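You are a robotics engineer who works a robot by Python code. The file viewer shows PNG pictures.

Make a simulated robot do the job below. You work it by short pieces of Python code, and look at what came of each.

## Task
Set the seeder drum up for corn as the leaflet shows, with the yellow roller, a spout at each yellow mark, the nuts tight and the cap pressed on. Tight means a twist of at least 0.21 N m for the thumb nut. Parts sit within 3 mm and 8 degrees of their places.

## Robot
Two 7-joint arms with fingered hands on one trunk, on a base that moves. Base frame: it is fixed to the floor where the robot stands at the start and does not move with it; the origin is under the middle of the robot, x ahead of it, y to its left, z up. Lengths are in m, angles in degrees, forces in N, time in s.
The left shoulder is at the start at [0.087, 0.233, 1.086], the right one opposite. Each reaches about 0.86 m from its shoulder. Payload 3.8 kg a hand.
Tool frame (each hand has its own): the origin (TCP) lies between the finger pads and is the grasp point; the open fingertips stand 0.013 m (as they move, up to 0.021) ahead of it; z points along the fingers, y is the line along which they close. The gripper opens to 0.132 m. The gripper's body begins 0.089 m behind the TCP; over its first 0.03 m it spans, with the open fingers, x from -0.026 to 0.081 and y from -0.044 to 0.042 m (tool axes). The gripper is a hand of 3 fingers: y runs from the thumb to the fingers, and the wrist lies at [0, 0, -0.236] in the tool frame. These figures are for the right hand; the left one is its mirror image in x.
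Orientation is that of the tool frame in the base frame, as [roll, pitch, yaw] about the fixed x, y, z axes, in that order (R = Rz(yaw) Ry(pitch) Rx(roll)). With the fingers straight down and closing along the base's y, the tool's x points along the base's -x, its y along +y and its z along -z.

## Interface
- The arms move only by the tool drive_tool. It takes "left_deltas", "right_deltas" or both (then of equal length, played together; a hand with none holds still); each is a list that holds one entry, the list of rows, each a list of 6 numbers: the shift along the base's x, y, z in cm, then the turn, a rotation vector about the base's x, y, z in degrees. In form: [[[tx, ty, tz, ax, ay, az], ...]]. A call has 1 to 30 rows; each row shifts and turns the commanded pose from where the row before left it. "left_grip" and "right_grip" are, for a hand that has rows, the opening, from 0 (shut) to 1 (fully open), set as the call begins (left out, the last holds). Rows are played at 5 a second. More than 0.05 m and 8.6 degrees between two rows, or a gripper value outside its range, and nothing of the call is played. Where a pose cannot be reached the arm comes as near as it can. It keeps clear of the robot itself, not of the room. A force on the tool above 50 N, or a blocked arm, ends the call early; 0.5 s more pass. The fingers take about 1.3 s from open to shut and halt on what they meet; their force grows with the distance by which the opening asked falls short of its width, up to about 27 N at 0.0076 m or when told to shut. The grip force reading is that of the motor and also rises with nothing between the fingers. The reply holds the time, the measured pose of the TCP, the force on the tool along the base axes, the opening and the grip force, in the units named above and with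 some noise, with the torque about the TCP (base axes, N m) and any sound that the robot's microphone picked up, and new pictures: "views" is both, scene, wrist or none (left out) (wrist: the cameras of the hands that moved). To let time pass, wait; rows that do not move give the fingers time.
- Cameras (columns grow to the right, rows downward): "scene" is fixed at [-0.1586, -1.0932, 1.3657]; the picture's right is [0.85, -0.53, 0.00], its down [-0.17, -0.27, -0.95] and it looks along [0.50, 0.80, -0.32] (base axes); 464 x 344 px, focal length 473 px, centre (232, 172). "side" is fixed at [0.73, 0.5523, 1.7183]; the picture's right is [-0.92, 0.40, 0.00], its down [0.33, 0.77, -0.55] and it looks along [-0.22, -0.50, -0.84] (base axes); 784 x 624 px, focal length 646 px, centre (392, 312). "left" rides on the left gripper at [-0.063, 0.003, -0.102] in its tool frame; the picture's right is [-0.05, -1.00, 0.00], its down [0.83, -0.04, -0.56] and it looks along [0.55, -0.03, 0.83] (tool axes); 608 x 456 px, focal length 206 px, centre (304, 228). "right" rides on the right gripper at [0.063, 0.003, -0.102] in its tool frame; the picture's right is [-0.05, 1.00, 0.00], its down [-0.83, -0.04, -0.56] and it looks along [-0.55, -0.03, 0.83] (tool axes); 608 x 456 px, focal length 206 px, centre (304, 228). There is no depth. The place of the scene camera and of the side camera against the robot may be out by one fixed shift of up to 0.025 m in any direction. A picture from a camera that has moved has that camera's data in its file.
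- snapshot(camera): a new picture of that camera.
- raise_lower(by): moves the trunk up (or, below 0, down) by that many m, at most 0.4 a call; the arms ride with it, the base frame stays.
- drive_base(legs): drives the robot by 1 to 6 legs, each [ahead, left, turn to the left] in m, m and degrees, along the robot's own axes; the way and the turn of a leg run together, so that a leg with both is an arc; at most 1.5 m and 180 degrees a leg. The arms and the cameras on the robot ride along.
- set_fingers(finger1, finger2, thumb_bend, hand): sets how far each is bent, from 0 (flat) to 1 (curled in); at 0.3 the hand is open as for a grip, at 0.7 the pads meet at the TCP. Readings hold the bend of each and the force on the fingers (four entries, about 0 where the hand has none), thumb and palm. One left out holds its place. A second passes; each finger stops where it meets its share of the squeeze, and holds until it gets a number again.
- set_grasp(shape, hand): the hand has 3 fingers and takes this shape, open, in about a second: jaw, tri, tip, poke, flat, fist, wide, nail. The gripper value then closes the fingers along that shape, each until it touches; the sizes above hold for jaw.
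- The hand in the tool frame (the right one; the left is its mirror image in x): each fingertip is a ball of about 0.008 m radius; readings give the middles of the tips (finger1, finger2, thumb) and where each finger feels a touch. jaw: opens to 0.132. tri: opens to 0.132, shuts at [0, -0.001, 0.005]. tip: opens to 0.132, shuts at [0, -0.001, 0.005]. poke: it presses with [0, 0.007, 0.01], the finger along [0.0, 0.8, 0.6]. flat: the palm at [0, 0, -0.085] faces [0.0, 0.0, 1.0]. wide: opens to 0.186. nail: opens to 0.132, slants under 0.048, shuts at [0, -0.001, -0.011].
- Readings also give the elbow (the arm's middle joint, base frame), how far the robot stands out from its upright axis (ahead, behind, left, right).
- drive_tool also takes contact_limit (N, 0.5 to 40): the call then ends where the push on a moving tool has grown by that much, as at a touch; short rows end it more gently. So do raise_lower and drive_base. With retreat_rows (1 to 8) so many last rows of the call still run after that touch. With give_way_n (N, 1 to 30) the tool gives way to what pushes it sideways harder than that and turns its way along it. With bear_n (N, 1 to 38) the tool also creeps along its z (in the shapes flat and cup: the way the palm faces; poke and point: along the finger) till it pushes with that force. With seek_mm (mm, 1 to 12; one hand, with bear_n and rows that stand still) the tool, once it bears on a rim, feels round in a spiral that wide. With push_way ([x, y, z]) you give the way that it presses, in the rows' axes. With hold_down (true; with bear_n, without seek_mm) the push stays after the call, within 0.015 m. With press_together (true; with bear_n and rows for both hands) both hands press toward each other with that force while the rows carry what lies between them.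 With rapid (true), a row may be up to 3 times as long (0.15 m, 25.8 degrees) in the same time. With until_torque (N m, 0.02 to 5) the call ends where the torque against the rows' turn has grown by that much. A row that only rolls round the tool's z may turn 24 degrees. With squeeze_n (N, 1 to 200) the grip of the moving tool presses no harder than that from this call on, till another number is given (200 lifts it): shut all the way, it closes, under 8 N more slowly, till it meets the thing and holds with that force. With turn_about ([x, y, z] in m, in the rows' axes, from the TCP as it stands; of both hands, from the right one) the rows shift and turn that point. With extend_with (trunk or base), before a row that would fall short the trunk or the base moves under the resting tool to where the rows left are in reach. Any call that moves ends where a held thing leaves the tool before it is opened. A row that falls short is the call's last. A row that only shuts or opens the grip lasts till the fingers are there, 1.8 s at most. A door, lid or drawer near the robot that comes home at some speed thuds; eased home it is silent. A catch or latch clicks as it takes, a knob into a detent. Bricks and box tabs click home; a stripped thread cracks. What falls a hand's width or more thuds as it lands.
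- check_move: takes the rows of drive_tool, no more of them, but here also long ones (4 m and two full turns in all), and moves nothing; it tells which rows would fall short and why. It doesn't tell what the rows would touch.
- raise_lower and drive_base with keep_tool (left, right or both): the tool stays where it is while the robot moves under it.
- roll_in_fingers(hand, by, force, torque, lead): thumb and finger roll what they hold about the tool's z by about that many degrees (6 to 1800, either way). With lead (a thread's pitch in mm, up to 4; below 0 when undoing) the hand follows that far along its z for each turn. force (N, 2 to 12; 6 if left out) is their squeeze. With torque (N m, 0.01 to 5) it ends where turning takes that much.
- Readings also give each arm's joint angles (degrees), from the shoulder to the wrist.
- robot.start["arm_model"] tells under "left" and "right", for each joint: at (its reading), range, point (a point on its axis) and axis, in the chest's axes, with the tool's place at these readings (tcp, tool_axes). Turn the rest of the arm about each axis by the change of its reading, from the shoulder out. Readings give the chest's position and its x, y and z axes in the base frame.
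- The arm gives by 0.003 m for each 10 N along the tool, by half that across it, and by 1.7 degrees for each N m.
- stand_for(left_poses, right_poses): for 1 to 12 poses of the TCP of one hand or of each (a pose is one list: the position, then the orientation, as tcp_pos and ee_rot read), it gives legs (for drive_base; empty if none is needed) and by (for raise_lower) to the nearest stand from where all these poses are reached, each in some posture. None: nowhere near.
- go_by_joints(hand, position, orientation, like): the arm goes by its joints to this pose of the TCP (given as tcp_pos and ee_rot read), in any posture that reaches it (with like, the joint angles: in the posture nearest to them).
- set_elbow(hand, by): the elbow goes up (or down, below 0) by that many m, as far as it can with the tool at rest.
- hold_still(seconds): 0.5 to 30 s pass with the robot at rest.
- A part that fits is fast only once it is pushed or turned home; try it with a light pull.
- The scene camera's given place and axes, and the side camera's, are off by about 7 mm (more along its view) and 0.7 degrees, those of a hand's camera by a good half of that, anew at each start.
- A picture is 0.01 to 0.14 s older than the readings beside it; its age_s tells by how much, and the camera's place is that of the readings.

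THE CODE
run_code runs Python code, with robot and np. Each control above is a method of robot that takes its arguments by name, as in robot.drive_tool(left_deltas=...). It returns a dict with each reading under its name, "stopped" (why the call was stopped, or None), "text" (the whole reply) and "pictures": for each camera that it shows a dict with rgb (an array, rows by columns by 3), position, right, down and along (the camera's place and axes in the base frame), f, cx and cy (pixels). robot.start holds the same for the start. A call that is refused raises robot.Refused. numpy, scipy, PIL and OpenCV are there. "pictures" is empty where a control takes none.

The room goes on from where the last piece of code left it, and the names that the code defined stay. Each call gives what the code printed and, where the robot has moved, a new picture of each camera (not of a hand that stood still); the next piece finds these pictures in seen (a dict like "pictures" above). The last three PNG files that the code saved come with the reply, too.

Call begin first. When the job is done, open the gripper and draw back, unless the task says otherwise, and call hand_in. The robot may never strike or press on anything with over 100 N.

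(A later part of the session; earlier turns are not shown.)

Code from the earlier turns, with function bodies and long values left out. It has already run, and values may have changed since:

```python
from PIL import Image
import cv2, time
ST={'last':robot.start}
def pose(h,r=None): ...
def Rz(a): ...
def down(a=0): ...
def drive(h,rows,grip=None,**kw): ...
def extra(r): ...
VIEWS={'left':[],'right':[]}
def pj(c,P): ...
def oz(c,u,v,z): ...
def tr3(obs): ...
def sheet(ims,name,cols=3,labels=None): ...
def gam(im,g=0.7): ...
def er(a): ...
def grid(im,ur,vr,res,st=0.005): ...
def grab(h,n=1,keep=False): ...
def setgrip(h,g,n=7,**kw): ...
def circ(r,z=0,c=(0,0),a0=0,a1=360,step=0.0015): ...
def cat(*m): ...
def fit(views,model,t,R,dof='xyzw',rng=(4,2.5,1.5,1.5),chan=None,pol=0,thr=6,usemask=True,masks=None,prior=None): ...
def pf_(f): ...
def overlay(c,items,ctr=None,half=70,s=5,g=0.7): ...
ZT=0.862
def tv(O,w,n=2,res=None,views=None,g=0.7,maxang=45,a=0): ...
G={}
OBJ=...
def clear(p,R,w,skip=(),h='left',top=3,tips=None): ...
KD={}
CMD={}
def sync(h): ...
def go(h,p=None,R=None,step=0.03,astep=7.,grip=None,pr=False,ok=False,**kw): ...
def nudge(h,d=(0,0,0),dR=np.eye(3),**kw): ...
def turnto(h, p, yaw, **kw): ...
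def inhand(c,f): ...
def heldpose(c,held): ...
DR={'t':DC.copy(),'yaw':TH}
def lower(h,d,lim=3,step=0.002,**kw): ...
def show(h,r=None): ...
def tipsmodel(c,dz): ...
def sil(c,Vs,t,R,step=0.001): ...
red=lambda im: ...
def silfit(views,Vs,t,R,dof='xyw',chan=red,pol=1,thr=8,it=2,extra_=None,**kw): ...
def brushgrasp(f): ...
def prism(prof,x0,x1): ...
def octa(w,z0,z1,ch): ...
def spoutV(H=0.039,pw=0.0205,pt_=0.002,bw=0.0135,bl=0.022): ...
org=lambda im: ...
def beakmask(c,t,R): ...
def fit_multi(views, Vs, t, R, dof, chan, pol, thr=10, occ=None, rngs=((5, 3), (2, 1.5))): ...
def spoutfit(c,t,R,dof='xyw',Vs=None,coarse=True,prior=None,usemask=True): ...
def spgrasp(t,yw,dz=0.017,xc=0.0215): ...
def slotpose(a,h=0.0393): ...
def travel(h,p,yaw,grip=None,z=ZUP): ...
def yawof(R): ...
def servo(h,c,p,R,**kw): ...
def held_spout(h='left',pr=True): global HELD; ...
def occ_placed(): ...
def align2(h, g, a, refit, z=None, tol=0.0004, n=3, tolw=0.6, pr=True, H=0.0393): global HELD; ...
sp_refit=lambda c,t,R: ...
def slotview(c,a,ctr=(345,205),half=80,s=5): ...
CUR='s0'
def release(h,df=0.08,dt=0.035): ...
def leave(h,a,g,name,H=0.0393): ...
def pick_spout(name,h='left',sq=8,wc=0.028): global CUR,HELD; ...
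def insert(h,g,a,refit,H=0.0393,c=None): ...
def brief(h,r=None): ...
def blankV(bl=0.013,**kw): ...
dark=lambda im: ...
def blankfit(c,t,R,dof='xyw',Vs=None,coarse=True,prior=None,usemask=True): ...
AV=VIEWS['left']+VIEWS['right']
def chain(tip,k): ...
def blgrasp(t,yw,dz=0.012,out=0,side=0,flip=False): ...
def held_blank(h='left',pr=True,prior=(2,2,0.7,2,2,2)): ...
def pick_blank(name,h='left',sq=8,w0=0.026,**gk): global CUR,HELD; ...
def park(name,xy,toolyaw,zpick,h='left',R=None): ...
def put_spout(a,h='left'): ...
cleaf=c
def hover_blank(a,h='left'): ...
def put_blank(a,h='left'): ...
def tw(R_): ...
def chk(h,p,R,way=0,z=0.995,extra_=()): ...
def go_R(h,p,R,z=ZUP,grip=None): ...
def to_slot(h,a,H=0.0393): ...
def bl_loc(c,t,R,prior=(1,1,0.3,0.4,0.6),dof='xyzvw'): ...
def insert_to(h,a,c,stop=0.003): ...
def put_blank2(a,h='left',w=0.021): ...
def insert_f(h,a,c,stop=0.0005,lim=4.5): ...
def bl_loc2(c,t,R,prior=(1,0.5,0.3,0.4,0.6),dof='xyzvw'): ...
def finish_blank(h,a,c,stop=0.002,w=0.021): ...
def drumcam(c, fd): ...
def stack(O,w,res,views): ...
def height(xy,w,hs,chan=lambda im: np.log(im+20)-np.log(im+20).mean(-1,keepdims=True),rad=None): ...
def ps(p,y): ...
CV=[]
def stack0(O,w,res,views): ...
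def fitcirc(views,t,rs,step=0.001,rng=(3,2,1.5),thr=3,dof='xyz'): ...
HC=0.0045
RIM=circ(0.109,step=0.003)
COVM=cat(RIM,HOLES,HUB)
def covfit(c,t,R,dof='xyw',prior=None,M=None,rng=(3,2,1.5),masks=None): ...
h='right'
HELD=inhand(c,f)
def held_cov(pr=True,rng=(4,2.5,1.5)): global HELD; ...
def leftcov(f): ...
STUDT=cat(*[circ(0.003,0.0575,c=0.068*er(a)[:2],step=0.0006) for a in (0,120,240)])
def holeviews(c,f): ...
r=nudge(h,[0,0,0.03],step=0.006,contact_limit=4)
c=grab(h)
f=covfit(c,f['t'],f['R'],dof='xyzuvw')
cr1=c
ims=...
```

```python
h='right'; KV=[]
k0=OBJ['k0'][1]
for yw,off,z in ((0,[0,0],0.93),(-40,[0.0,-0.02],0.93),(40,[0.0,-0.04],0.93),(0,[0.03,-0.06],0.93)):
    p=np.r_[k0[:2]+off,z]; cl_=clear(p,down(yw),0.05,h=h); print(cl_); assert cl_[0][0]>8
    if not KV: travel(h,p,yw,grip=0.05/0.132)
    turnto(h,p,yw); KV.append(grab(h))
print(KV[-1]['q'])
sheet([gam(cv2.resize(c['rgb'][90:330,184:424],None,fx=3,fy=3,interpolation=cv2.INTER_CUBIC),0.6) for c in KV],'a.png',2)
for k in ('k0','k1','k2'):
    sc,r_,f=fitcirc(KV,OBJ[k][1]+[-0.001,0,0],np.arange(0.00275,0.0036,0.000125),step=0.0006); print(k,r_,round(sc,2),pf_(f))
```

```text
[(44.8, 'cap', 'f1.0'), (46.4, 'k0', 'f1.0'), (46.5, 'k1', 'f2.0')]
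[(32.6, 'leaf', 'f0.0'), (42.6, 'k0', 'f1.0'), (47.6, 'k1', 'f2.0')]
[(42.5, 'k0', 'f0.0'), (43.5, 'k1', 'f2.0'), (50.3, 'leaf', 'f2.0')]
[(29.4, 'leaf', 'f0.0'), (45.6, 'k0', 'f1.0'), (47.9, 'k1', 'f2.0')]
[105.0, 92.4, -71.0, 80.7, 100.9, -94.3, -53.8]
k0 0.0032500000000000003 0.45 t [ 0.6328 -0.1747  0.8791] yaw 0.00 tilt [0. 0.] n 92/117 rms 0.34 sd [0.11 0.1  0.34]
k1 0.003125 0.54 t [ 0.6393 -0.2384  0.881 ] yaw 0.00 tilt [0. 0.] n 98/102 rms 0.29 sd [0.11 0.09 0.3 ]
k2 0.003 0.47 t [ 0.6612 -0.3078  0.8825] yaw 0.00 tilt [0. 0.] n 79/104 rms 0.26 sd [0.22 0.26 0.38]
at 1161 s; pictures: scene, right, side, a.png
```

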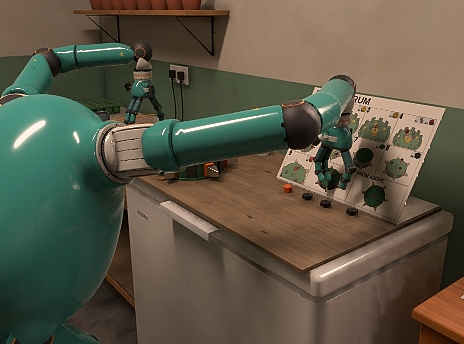

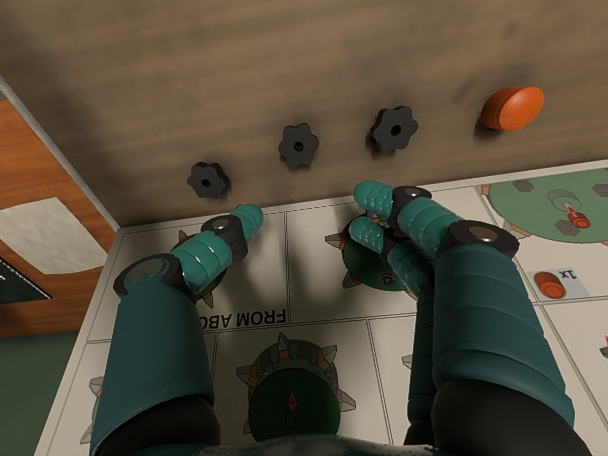

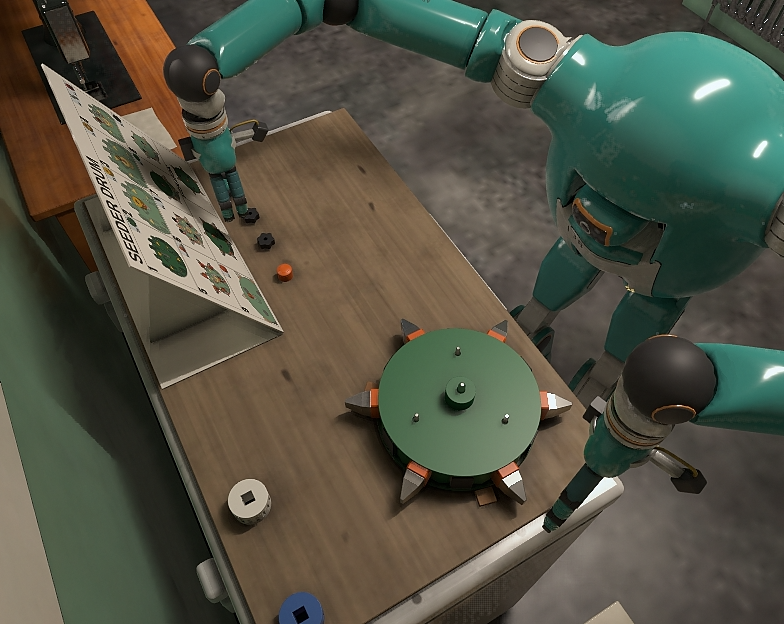

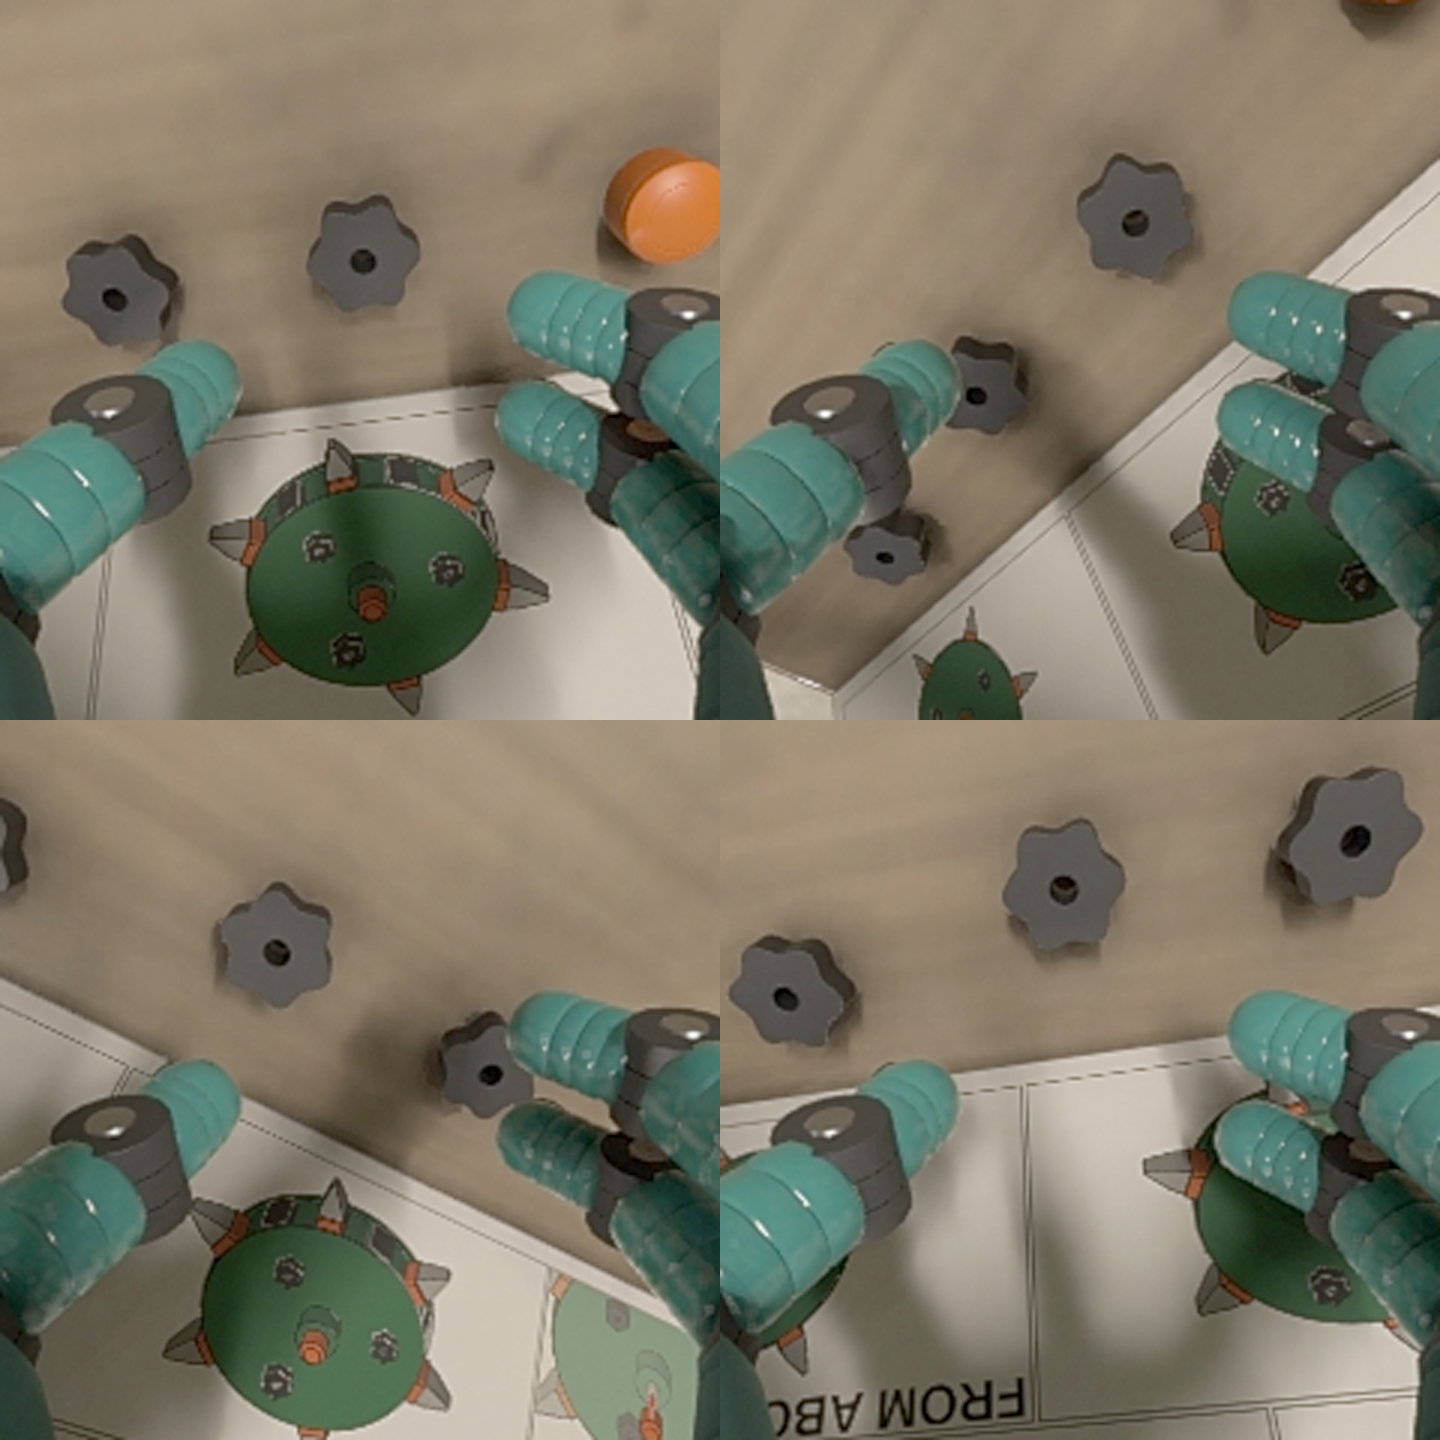

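```python
def star(a=0.0125,b=0.0012,z=0,n=96):
    th=np.linspace(0,2*np.pi,n,endpoint=False); r=a+b*np.cos(6*th); dr=-6*b*np.sin(6*th)
    P=np.c_[r*np.cos(th),r*np.sin(th),np.full(n,z)]; T=np.c_[dr*np.cos(th)-r*np.sin(th),dr*np.sin(th)+r*np.cos(th),0*th]
    return P,T/np.linalg.norm(T,axis=1,keepdims=True)
KP={'k0':([0.6328,-0.1747,0.880],35),'k1':([0.6393,-0.2384,0.880],35),'k2':([0.663,-0.309,0.880],20)}
def kstack(k,z,views):
    t=np.array(KP[k][0]); c0=KV[3]; u,v=pj(c0,t); O=oz(c0,u,v,z)
    return O,stack0(O,0.02,0.000125,views)
ims=[]
for z in (0.878,0.880,0.882,0.884):
    O,S=kstack('k1',z,KV[:1]+KV[2:]+CV[:2]); ims.append(grid(gam(np.nanmean(S,0).clip(0,255).astype(np.uint8),0.5),(-0.02,0.02),(-0.02,0.02),0.000125,0.005))
sheet(ims,'a.png',4)
for k in KP:
    best=[]
    for a in (0.012,0.01225,0.0125,0.01275,0.013):
      for b in (0.0009,0.0011,0.0013):
        f=fit(KV,cat(star(a,b),circ(0.0031,step=0.0006)),KP[k][0],Rz(KP[k][1]),dof='xyzw',rng=(3,2,1.5,1.5),thr=2); best.append((f['n']*(1-f['rms']),a,b,f))
    best.sort(key=lambda t:-t[0]); print(k,best[0][1:3],pf_(best[0][3]))
c=CV[0]; print([pj(c_,KP['k1'][0]).round() for c_ in CV])
ims=[overlay(c_,[(star(),np.array(KP['k1'][0]),Rz(35)),(circ(0.007),np.r_[KP['k1'][0][:2],ZT],np.eye(3))],half=22,s=8,g=0.5) for c_ in (CV[0],CV[1],cr1,cleaf,KV[1])]
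sheet(ims,'b.png',5)
```

```text
k0 (0.013, 0.0013) t [ 0.6328 -0.1747  0.8789] yaw 36.35 tilt [0. 0.] n 289/379 rms 0.37 sd [0.07 0.06 0.2  0.48]
k1 (0.01275, 0.0013) t [ 0.6393 -0.2384  0.8808] yaw 35.64 tilt [0. 0.] n 324/362 rms 0.32 sd [0.07 0.05 0.16 0.46]
k2 (0.01275, 0.0013) t [ 0.6618 -0.3086  0.8814] yaw 22.14 tilt [0. 0.] n 378/416 rms 0.41 sd [0.11 0.12 0.18 0.46]
[array([333., 304.]), array([208., 276.]), array([459., 236.]), array([509.,  20.]), array([ 233., -125.])]
at 1161 s; pictures: a.png, b.png
```

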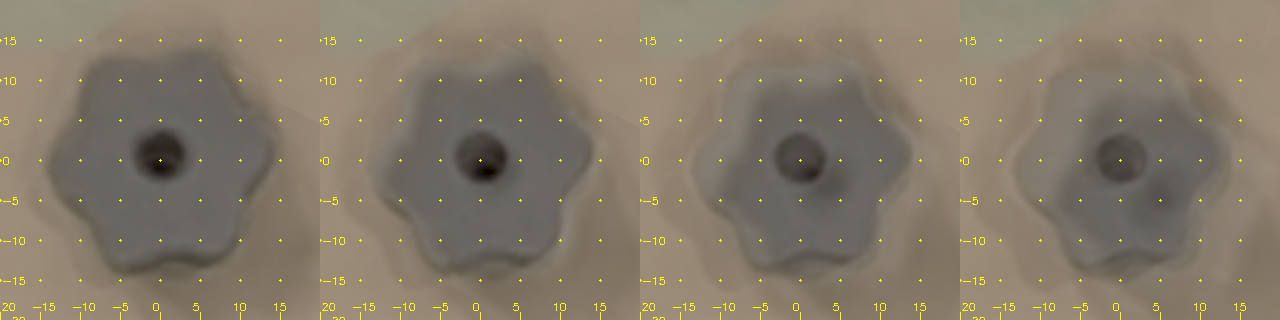

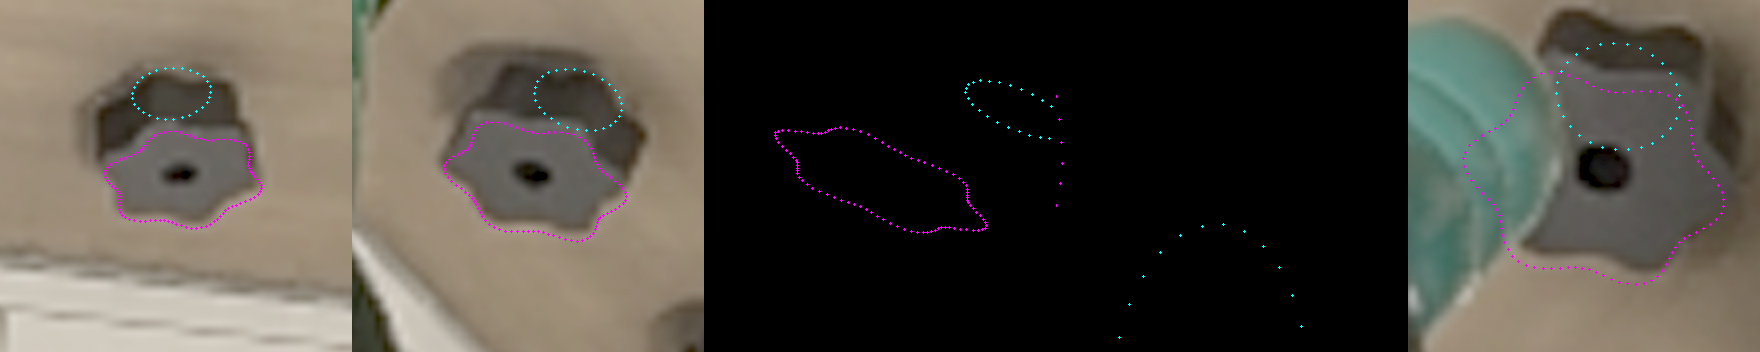

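```python
def holepx(c,t,rad=7):
    u,v=pj(c,t); u0,v0=int(round(u)),int(round(v))
    if not(rad+2<u0<605-rad and rad+2<v0<453-rad): return None
    g=c['rgb'][v0-rad:v0+rad+1,u0-rad:u0+rad+1].astype(float).mean(2); gs=cv2.GaussianBlur(g,(0,0),1.0)
    j,i=np.unravel_index(gs.argmin(),gs.shape); th=(gs.min()+np.median(g))/2
    n,lab=cv2.connectedComponents((g<th).astype(np.uint8)); m=lab==lab[j,i]
    if m[0].any() or m[-1].any() or m[:,0].any() or m[:,-1].any() or lab[j,i]==0: return None
    yy,xx=np.nonzero(m); return u0-rad+xx.mean(),v0-rad+yy.mean()
for k in KP:
    t=np.array(KP[k][0]); t[2]=0.878; obs=[]
    for c_ in KV+CV+VIEWS['right'][:18]+[cleaf]:
        if (t-c_['C'])@c_['RC'][:,2]<0.05 or np.linalg.norm(t-c_['C'])>0.33: continue
        uv=holepx(c_,t)
        if uv is not None and np.linalg.norm(np.array(uv)-pj(c_,t))<3: obs.append((c_,*uv))
    p,res=tr3(obs); obs=[o for o,r_ in zip(obs,res) if np.linalg.norm(r_)<1.2]; p,res=tr3(obs); print(k,p.round(4),len(obs),np.abs(res).mean()); KP[k]=(p,KP[k][1])
ims=[overlay(c_,[(star(0.0128,0.0013),np.array(KP['k1'][0]),Rz(35.6)),(star(0.0128,0.0013),np.array(KP['k1'][0])-[0,0,0.011],Rz(35.6)),(circ(0.007),np.r_[KP['k1'][0][:2],ZT],np.eye(3))],half=22,s=8,g=0.5) for c_ in (CV[0],CV[1],KV[0],KV[1])]
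sheet(ims,'b.png',4)
```

```text
k0 [ 0.633  -0.1743  0.8777] 16 0.1625
k1 [ 0.6401 -0.2388  0.878 ] 12 0.20000000000000004
k2 [ 0.6631 -0.3105  0.8774] 4 0.26249999999999996
at 1161 s; pictures: b.png
```

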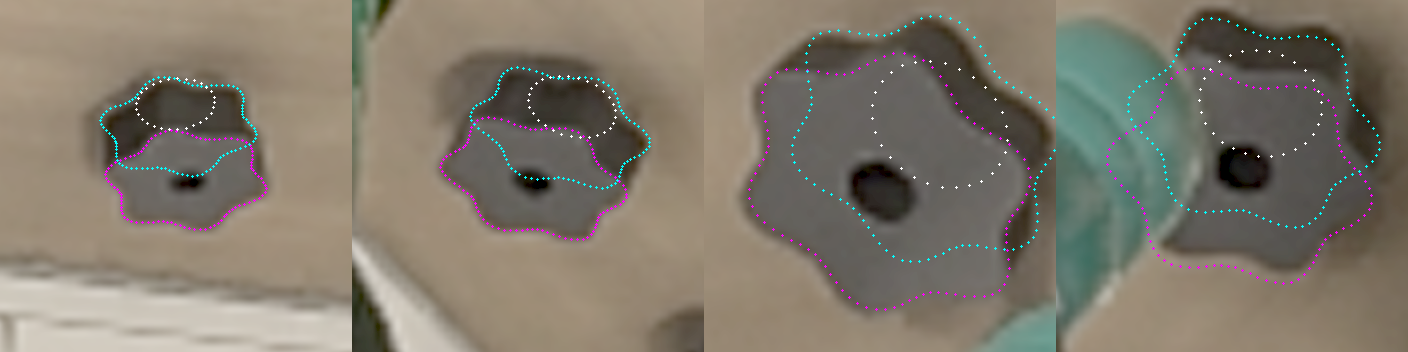

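```python
STAR=star(0.0128,0.0013); KNOB=cat(STAR,circ(0.0031,step=0.0005))
G['cover']=np.vstack([circ(r_,0,step=0.002)[0] for r_ in np.arange(0.02,0.11,0.003)]+[circ(0.02,z,step=0.001)[0] for z in np.arange(0,0.022,0.0015)]+[circ(r_,0.0215,step=0.001)[0] for r_ in np.arange(0.006,0.02,0.002)])
G['knob']=np.vstack([STAR[0]+[0,0,-z] for z in np.arange(0,0.012,0.002)]+[STAR[0]*s for s in (0.3,0.55,0.8)])
KD.pop('cover',None); KD.pop('knob',None)
for k,yw in (('k0',36.3),('k1',35.6),('k2',22.1)): OBJ[k]=('knob',np.r_[KP[k][0][:2],0.878],yw)
def knobfit(c,t,R,dof='xyw',prior=None,rng=(3,2,1.5),usemask=True):
    f=fit([c],KNOB,t,R,dof=dof,rng=rng,thr=2,prior=prior,usemask=usemask); f['M']=KNOB; return f
def kgrasp(t,yw,near,dz=-0.0005):
    y=yw+60*round((near-yw)/60); R=down(y); return np.array(t)+[0,0,dz]-R[:,1]*0.0014,R
def pick_knob(name,near,h='right',sq=12):
    global HELD,CUR
    CUR=name; g,t,yw=OBJ[name]; p,R=kgrasp(t,yw,near); w0=0.036
    cl_=clear(p,R,w0,[name],h=h); print(' clear',cl_); assert cl_[0][0]>3
    if np.linalg.norm(CMD[h][0][:2]-p[:2])>0.12: travel(h,p,yawof(R),grip=w0/0.132)
    turnto(h,p+[0,0,0.045],yawof(R),grip=w0/0.132); go(h,p+[0,0,0.022],step=0.012)
    c=grab(h); f=knobfit(c,t,Rz(yw),rng=(4,3,2,1.5)); print(' hover',pf_(f)); assert f['n']>60
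    p,R=kgrasp(f['t'],f['yaw'],near); servo(h,c,p+[0,0,0.016],R)
    c=grab(h); f=knobfit(c,f['t'],f['R']); p,R=kgrasp(f['t'],f['yaw'],near)
    r=servo(h,c,p,R,step=0.003,contact_limit=3); assert not r['stopped']
    c=grab(h); f=knobfit(c,f['t'],f['R']); p,R=kgrasp(f['t'],f['yaw'],near); print(' at',pf_(f),((p-c['pf'])*1000).round(1)); print(' xyz',pf_(knobfit(c,f['t'],f['R'],dof='xyzw')))
    if np.linalg.norm((p-c['pf'])[:2])>0.0008:
        servo(h,c,c['pf']+(p-c['pf'])*0.85,R); c=grab(h); f=knobfit(c,f['t'],f['R'])
    HELD=inhand(c,f); im0=overlay(c,[(KNOB,f['t'],f['R'])],ctr=(308,215),half=55,s=5,g=0.5)
    r=drive(h,[[0]*6]*8,0.0,squeeze_n=sq); show(h); print(r.get(h+'_touch'),r[h+'_fingertips'],r[h+'_finger forces'])
    c,f=held_knob(); im1=overlay(c,[(KNOB,f['t'],f['R'])],ctr=(308,215),half=55,s=5,g=0.5)
    nudge(h,[0,0,0.04],step=0.008); c,f=held_knob(); print(' 6dof',pf_(knobfit(c,f['t'],f['R'],dof='xyzuvw',prior=[2,2,1,3,3,3])))
    sheet([im0,im1,overlay(c,[(KNOB,f['t'],f['R'])],ctr=(308,215),half=55,s=5,g=0.5)],'a.png',3); return c,f
def held_knob(h='right',pr=True):
    global HELD
    c=grab(h); t,R=heldpose(c,HELD); f=knobfit(c,t,R,usemask=False); c['fit']=f
    if f['n']>60: HELD=inhand(c,f)
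    if pr: print(' held',pf_(f),(inhand(c,f)[0]*1000).round(1),ST['last'][h+'_mean force'],ST['last'][h+'_finger forces'])
    return c,f
c,f=pick_knob('k0',-20)
```

```text
clear [(13.4, 'cap', 'f1.0'), (17.3, 'leaf', 'f0.0'), (18.2, 'k1', 'f2.0')]
 hover t [ 0.6333 -0.1743  0.878 ] yaw 36.26 tilt [0. 0.] n 120/131 rms 0.40 sd [0.08 0.08 0.79]
 at t [ 0.6335 -0.1751  0.878 ] yaw 35.63 tilt [0. 0.] n 119/133 rms 0.40 sd [0.07 0.07 0.65] [ 1.  -0.9 -1.6]
 xyz t [ 0.6324 -0.1745  0.8801] yaw 35.99 tilt [0. 0.] n 133/134 rms 0.29 sd [0.21 0.12 0.37 0.52]
z 0.8771 yaw -24.5 F [0.04, -0.05, 0.13] T [0.0, 0.04, -0.01] w 0.0212 g 11.5 q7 -15.9  
[[0.007, 0.0132, 0.0052], [-0.0078, 0.0145, 0.0048], [-0.0006, -0.0114, 0.0047]] [[0.0126, 0.0192, 0.0046], [-0.0117, 0.0193, 0.0054], [0.0, -0.0179, 0.0042]] [5.3, 5.3, 0.1, 0.1, 10.4, 0.0]
 held t [ 0.6343 -0.1728  0.878 ] yaw 38.69 tilt [-0. -0.] n 123/132 rms 0.35 sd [0.06 0.07 0.57] [-0.2  2.7 -1.2] [0.2, -0.07, -0.07] [5.3, 5.4, 0.0, 0.1, 10.4, 0.0]
 held t [ 0.6352 -0.1718  0.9186] yaw 38.34 tilt [ 0.1 -0.1] n 128/133 rms 0.35 sd [0.06 0.07 0.58] [-0.2  2.6 -1.2] [0.2, -0.43, -0.2] [5.4, 5.4, 0.0, 0.0, 10.4, 0.0]
 6dof t [ 0.6352 -0.1717  0.9186] yaw 38.18 tilt [-0.7  0.7] n 93/94 rms 0.32 sd [0.42 0.21 0.76 1.16 1.07 0.7 ]
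at 1173 s; pictures: scene, right, side, a.png
```

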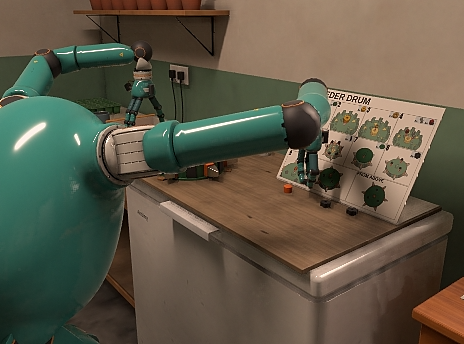

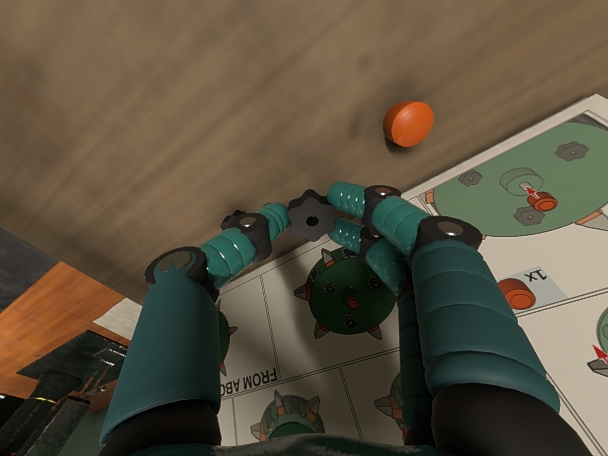

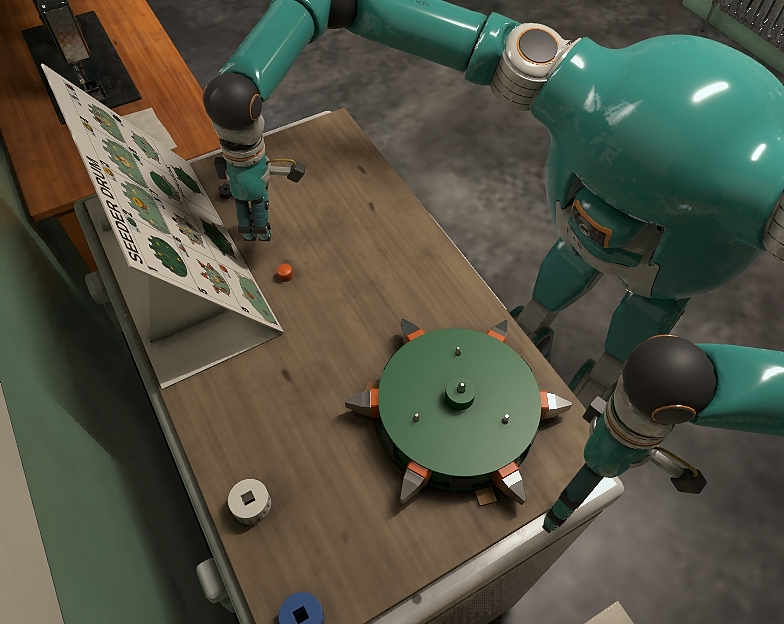

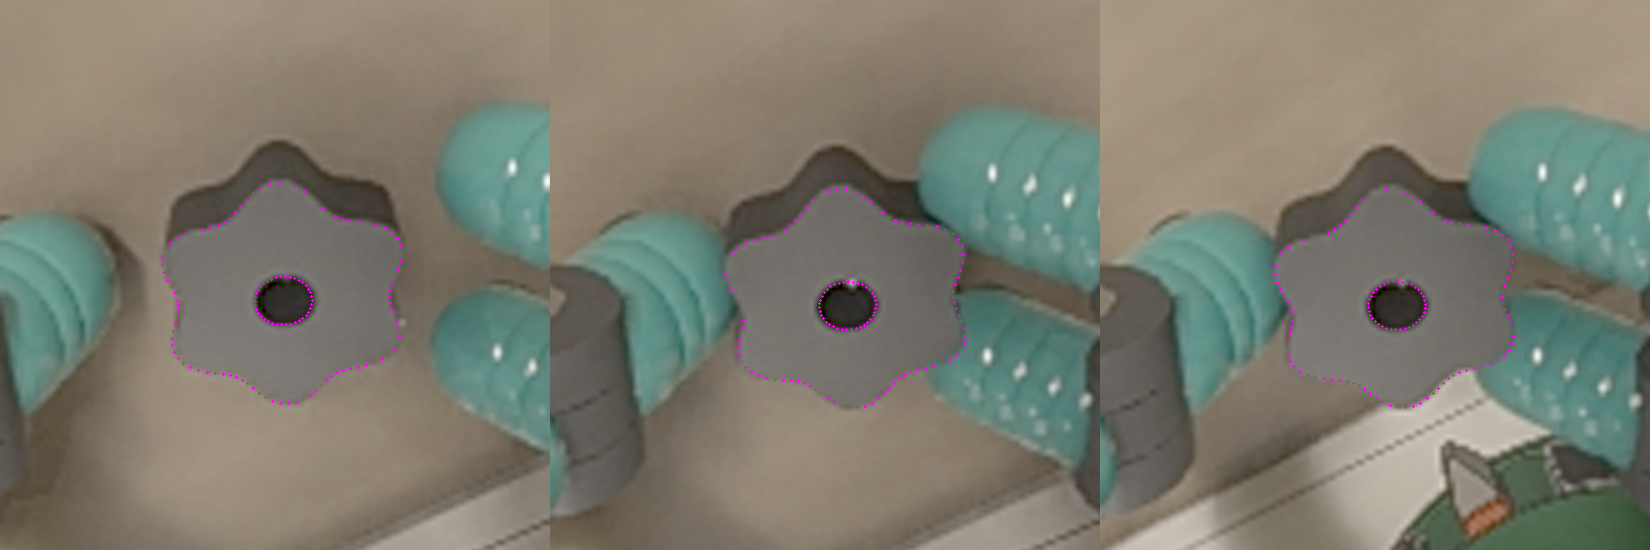

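```python
HS=0.0575; KH=0.016
COVO=cat(RIM,circ(0.01975,0.0215,step=0.0015))
def studpos(a): return DR['t']+0.068*er(DR['yaw']+a)+[0,0,HS]
def cov_loc(c,masks=None,dof='xyz'):
    g,t,yw=OBJ['cover']; m=np.zeros(c['rgb'].shape[:2],np.uint8)
    return covfit(c,t,Rz(yw),dof=dof,M=COVO,rng=(4,2.5,1.5),masks=masks)
def stud_loc(c,a,d=np.zeros(3)):
    f=fit([c],circ(0.0022,step=0.0004),studpos(a)+d,np.eye(3),dof='xy',rng=(2.5,1.5,1.5),thr=2,usemask=False); f['M']=circ(0.0022,step=0.0004); return f
def over_stud(a,yaw,gap=0.022,h='right'):
    R=down(yaw); T=studpos(a)+[0,0,KH+gap]; p=T-R@HELD[0]
    go_R(h,p,R,z=0.995); go(h,p,R,step=0.012)
    c,f=held_knob(); fc=cov_loc(c); d=fc['t']-OBJ['cover'][1]; print(' cover',pf_(fc),(d*1000).round(1))
    fs=stud_loc(c,a,np.array([0,0,d[2]])); print(' stud',pf_(fs),((fs['t']-studpos(a))*1000).round(1),'rel cover',((fs['t']-fc['t'])*1000).round(1))
    return c,f,fc,fs
c,f,fc,fs=over_stud(0,30); print(c['q'])
sheet([overlay(c,[(KNOB,f['t'],f['R']),(fs['M'],fs['t'],fs['R'])],ctr=(308,195),half=55,s=7,g=0.6),overlay(c,[(COVO,fc['t'],fc['R'])],ctr=(304,192),half=192,s=2)],'a.png',2)
```

```text
held t [0.5469 0.2327 0.9653] yaw 93.03 tilt [0.2 0.1] n 116/127 rms 0.40 sd [0.08 0.07 0.71] [-0.5  2.2 -1.2] [0.18, 0.05, -0.2] [5.4, 6.1, 0.1, 0.1, 10.3, 0.0]
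 cover t [0.4796 0.2259 0.9141] yaw 5.43 tilt [0. 0.] n 147/163 rms 0.32 sd [0.06 0.05 0.08] [ 1.8 -1.1 -0.9]
 stud t [0.5461 0.232  0.9266] yaw 0.00 tilt [0. 0.] n 15/20 rms 0.38 sd [0.22 0.23] [ 0.9 -1.6 -0.9] rel cover [66.5  6.1 12.5]
[124.6, 30.1, -70.7, 57.6, 95.6, -100.0, -42.2]
at 1179 s; pictures: scene, right, side, a.png
```

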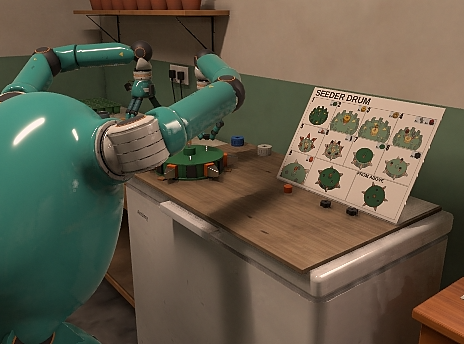

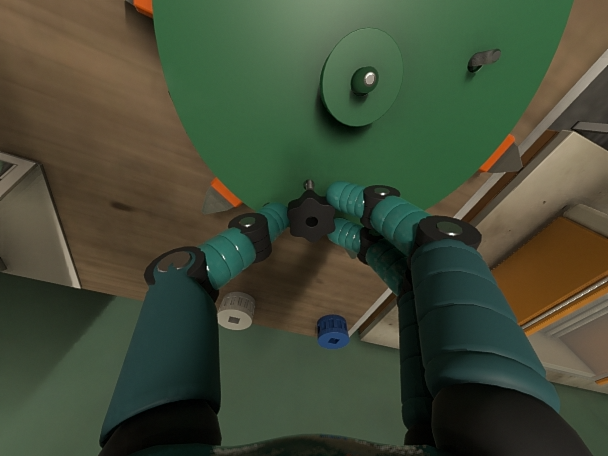

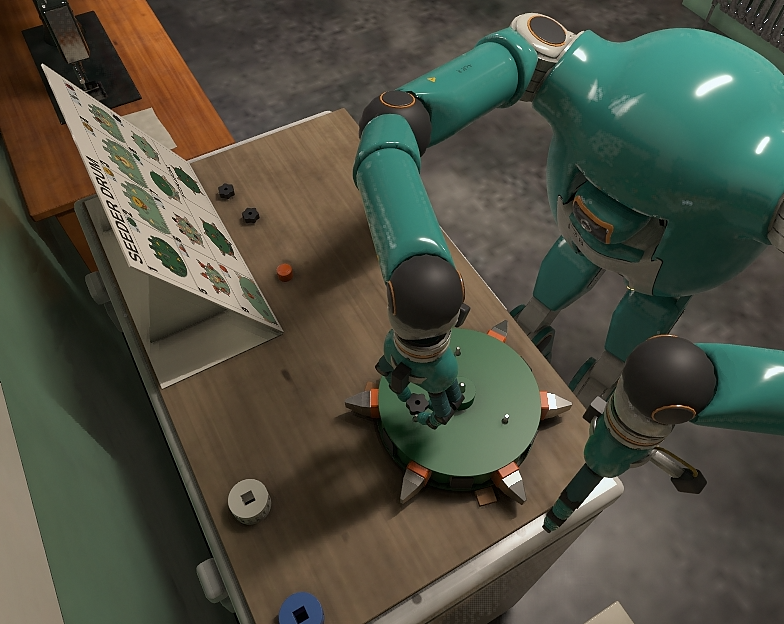

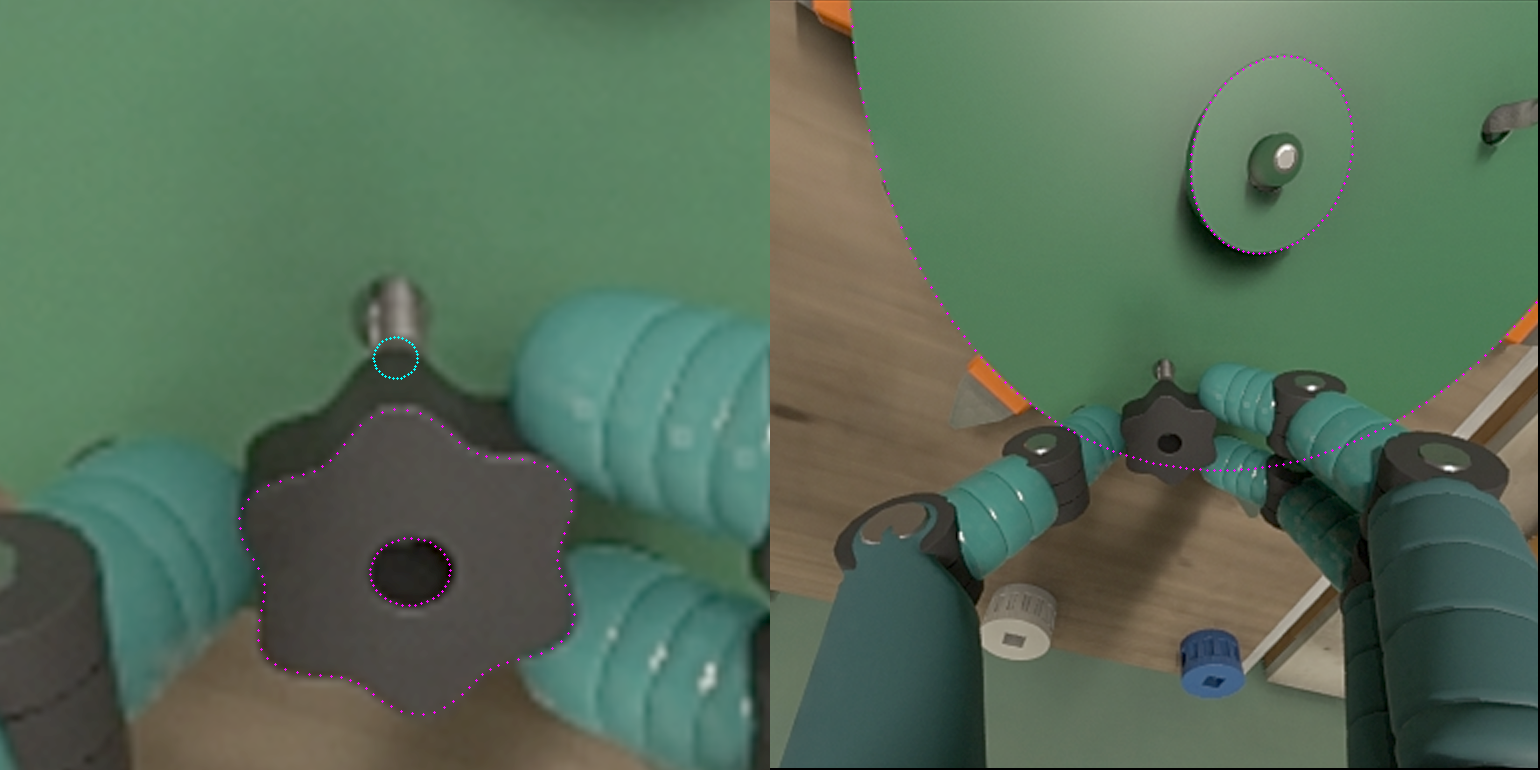

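```python
fc0=cov_loc(cr1); REL={}
for a in (0,120,240):
    fs=stud_loc(cr1,a,np.array([0,0,fc0['t'][2]-0.915])); REL[a]=fs['t']-fc0['t']; print(a,(REL[a]*1000).round(1),((fs['t']-studpos(a))*1000).round(1),fs['n'])
S3=cat(*[circ(0.0022,0,c=0.068*er(a)[:2],step=0.0004) for a in (0,120,240)])
f3=fit([cr1],S3,DR['t']+[0,0,HS],Rz(DR['yaw']),dof='xyzw',rng=(2,1.5,1.5),thr=2,usemask=False); print(pf_(f3),(f3['t']-fc0['t'])*1000)
def kalign(a,gap,n=3,tol=0.0004,h='right'):
    for i in range(n+1):
        c,f=held_knob(pr=False); fc=cov_loc(c); S=fc['t']+REL[a]
        b=f['t']-[0,0,KH]; e=S+[0,0,gap]-b
        print('  e',(e*1000).round(1),'cover d',((fc['t']-OBJ['cover'][1])*1000).round(1),fc['n'],'held',(HELD[0]*1000).round(1),'F',ST['last'][h+'_mean force'],'tilt',np.degrees(c['Rf'][:2,2]).round(1))
        if i==n or (np.linalg.norm(e[:2])<tol and abs(e[2])<0.0012): break
        nudge(h,e*(1 if np.linalg.norm(e)>0.001 else 0.8),step=0.008)
    c['e']=e; c['fc']=fc; return c
c=kalign(0,0.003)
cl=grab('left'); Image.fromarray(overlay(cl,[(STAR,c['fit']['t'],c['fit']['R']),(circ(0.003),studpos(0),np.eye(3))],ctr=pj(cl,studpos(0)),half=40,s=10,g=0.5)).save('a.png')
```

```text
0 [67.7  7.  12.5] [0.3 0.5 0. ] 29
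120 [-40.7  54.8  12.5] [-0.3  1.   0. ] 21
240 [-27.3 -62.6  12.5] [0.2 0.7 0. ] 23
t [0.4776 0.2269 0.928 ] yaw 6.03 tilt [0. 0.] n 82/97 rms 0.45 sd [0.2  0.13 0.33 0.11] [-0.1451 -0.2155 13.0125]
  e [  0.6   0.1 -19.7] cover d [ 1.8 -1.1 -0.9] 144 held [-0.5  2.2 -1.2] F [0.35, -0.04, 0.02] tilt [-0.1  0.1]
  e [-0.2  0.6  0. ] cover d [ 1.7 -0.4 -1. ] 157 held [-0.7  2.2 -1.2] F [0.01, -0.19, -0.64] tilt [-0.1  0. ]
  e [-0.1  0.6 -0.1] cover d [ 1.7 -0.4 -1. ] 161 held [-0.6  2.3 -1.2] F [-0.02, 0.09, 0.03] tilt [-0.  0.]
  e [-0.1  0.6 -0.1] cover d [ 1.7 -0.4 -1. ] 160 held [-0.6  2.3 -1.2] F [-0.25, -0.07, 0.05] tilt [-0.  0.]
at 1183 s; pictures: scene, right, side, a.png
```

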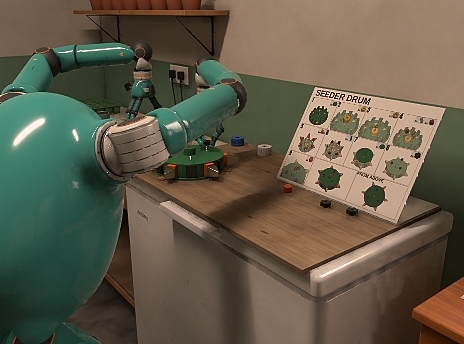

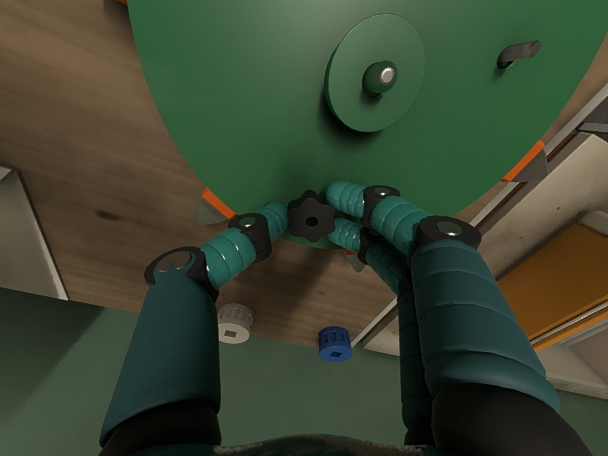

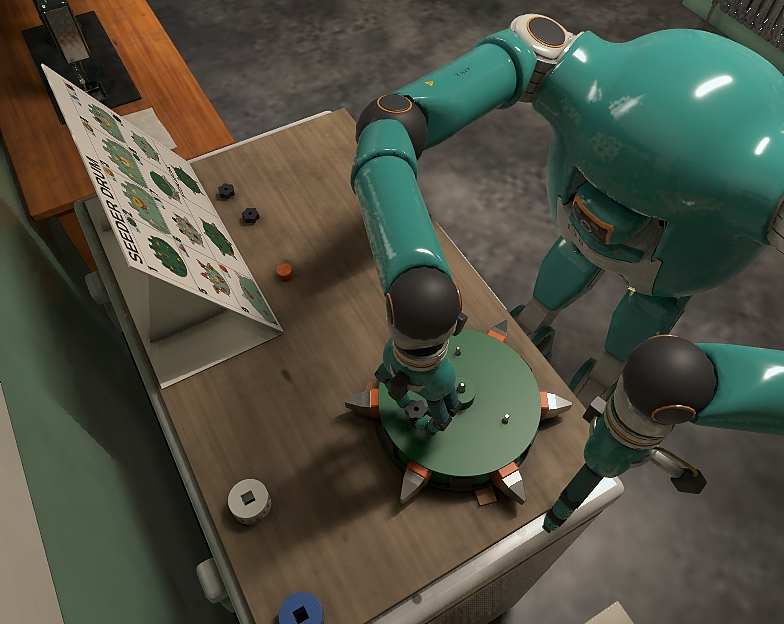

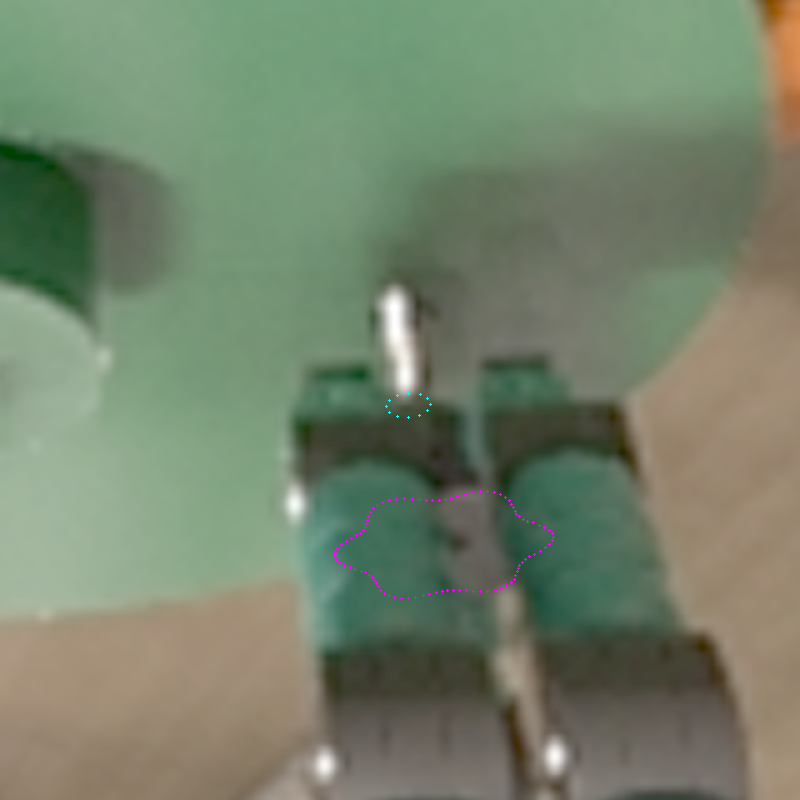

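```python
r=nudge(h,[0,0,-0.012],step=0.001,contact_limit=3); print(r['text'][-400:] if r['stopped'] else '', extra(r))
c=kalign(0,0.0,n=0); show(h)
```

```text
[right] [0.5482, 0.2325, 0.9419] z 0.9419 yaw 30.0 F [-0.2, -1.0, 0.7] T [-0.01, -0.01, 0.0] w 0.0217 g 12.3 q7 -41.7 stopped in row 6 (right hand): the force on the tool changed by as much as was asked; the commanded pose now l 
own, up): [-0.376, 0.106]
robot x, y, heading: [-0.0004, 0.005, 21.8]
stands out: [0.646, 0.28, 0.505, 0.308]
chest position: [0.0368, 0.0184, 1.0747]
chest axes: [[0.8278, 0.3364, -0.449], [-0.3765, 0.9264, 0.0], [0.4159, 0.169, 0.8935]]
stopped in row 6 (right hand): the force on the tool changed by as much as was asked; the commanded pose now lies on the row's line, as far along as the tool got {'right_touch': [[0.0075, 0.0141, 0.0053], [-0.0076, 0.014, 0.0046], [-0.0009, -0.0128, 0.0037]], 'stopped in row 6 (right hand)': "the force on the tool changed by as much as was asked; the commanded pose now lies on the row's line, as far along as the tool got"}
  e [-0.6  0.1 -0.6] cover d [ 1.2  0.3 -1. ] 152 held [-0.7  2.1 -1.2] F [0.25, 0.04, 1.03] tilt [-0.1  0.1]
z 0.9419 yaw 30.0 F [0.25, 0.04, 1.03] T [-0.01, -0.01, 0.01] w 0.0216 g 8.8 q7 -41.7
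at 1185 s; pictures: scene, side
```

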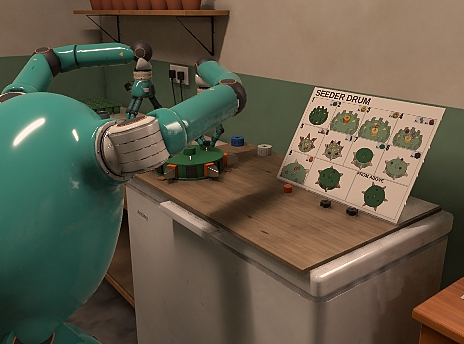

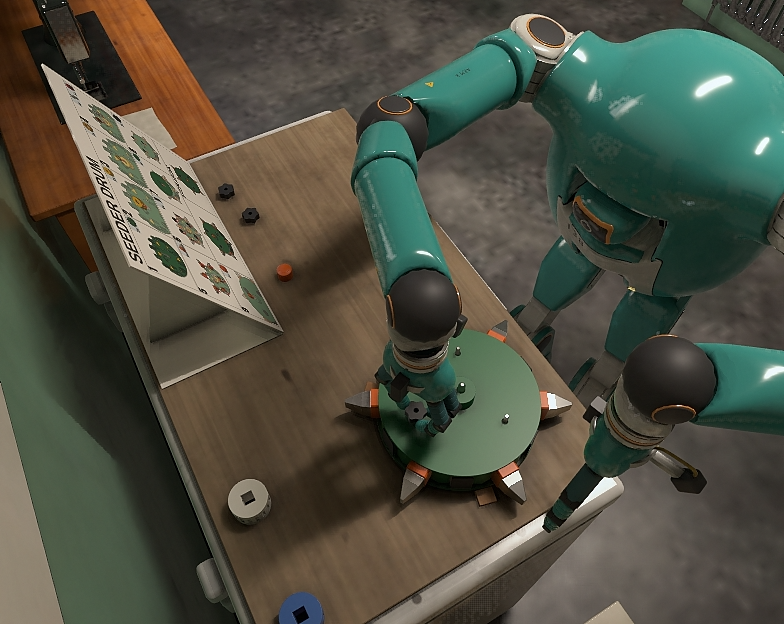

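```python
def axis_off(h='right'):
    p,R=pose(h); v=R@HELD[0]; return [float(v[0]),float(v[1]),0.0]
def turn(deg,step=8,bear=3,tq=0.12,h='right',dz=0.0,**kw):
    n=int(np.ceil(abs(deg)/step)); rows=[[0,0,-dz*100/n,0,0,-deg/n]]*n
    if bear: kw['bear_n']=bear
    if tq: kw['until_torque']=tq
    r=drive(h,rows,turn_about=axis_off(h),**kw); sync(h); show(h); print('   ',r['stopped'],{k:v for k,v in extra(r).items() if 'touch' not in k})
    return r
r=drive(h,[[0]*6]*6,bear_n=3); sync(h); show(h); print(extra(r))
c=kalign(0,0.0,n=0)
r=turn(60,step=6); c=kalign(0,0.0,n=0)
r=turn(60,step=6); c=kalign(0,0.0,n=0)
```

```text
z 0.9417 yaw 30.0 F [0.24, 0.01, 2.48] T [0.02, -0.01, 0.02] w 0.021 g 11.7 q7 -41.7  
{'left_mean force': [0.16, -0.08, 0.06], 'right_mean force': [0.24, 0.01, 2.48], 'right_touch': [[0.0063, 0.0135, 0.0051], [-0.0079, 0.0145, 0.0053], [-0.0013, -0.0139, 0.0041]]}
  e [-0.9  0.  -0.4] cover d [ 1.2  0.2 -0.9] 152 held [-1.   1.9 -1.2] F [0.59, -0.05, 2.83] tilt [-0.1  0.2]
z 0.9376 yaw -30.1 F [-0.9, -0.6, 1.0] T [0.0, 0.03, 0.01] w 0.022 g 8.5 q7 19.1  
    None {}
  e [ 0.1 -0.   3.2] cover d [ 1.1 -0.  -1.6] 143 held [-0.8  2.  -1.2] F [-1.45, 0.0, 0.4] tilt [0. 0.]
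z 0.9314 yaw -90.1 F [-2.1, -0.4, 2.5] T [-0.01, 0.0, 0.02] w 0.0213 g 12.1 q7 79.4  
    None {}
  e [ 1.  1. 10.] cover d [ 1.3 -0.3 -0.4] 144 held [-1.6  1.3 -1.2] F [-1.8, -0.36, 3.42] tilt [0.1 0.3]
at 1193 s; pictures: scene, right, side
```

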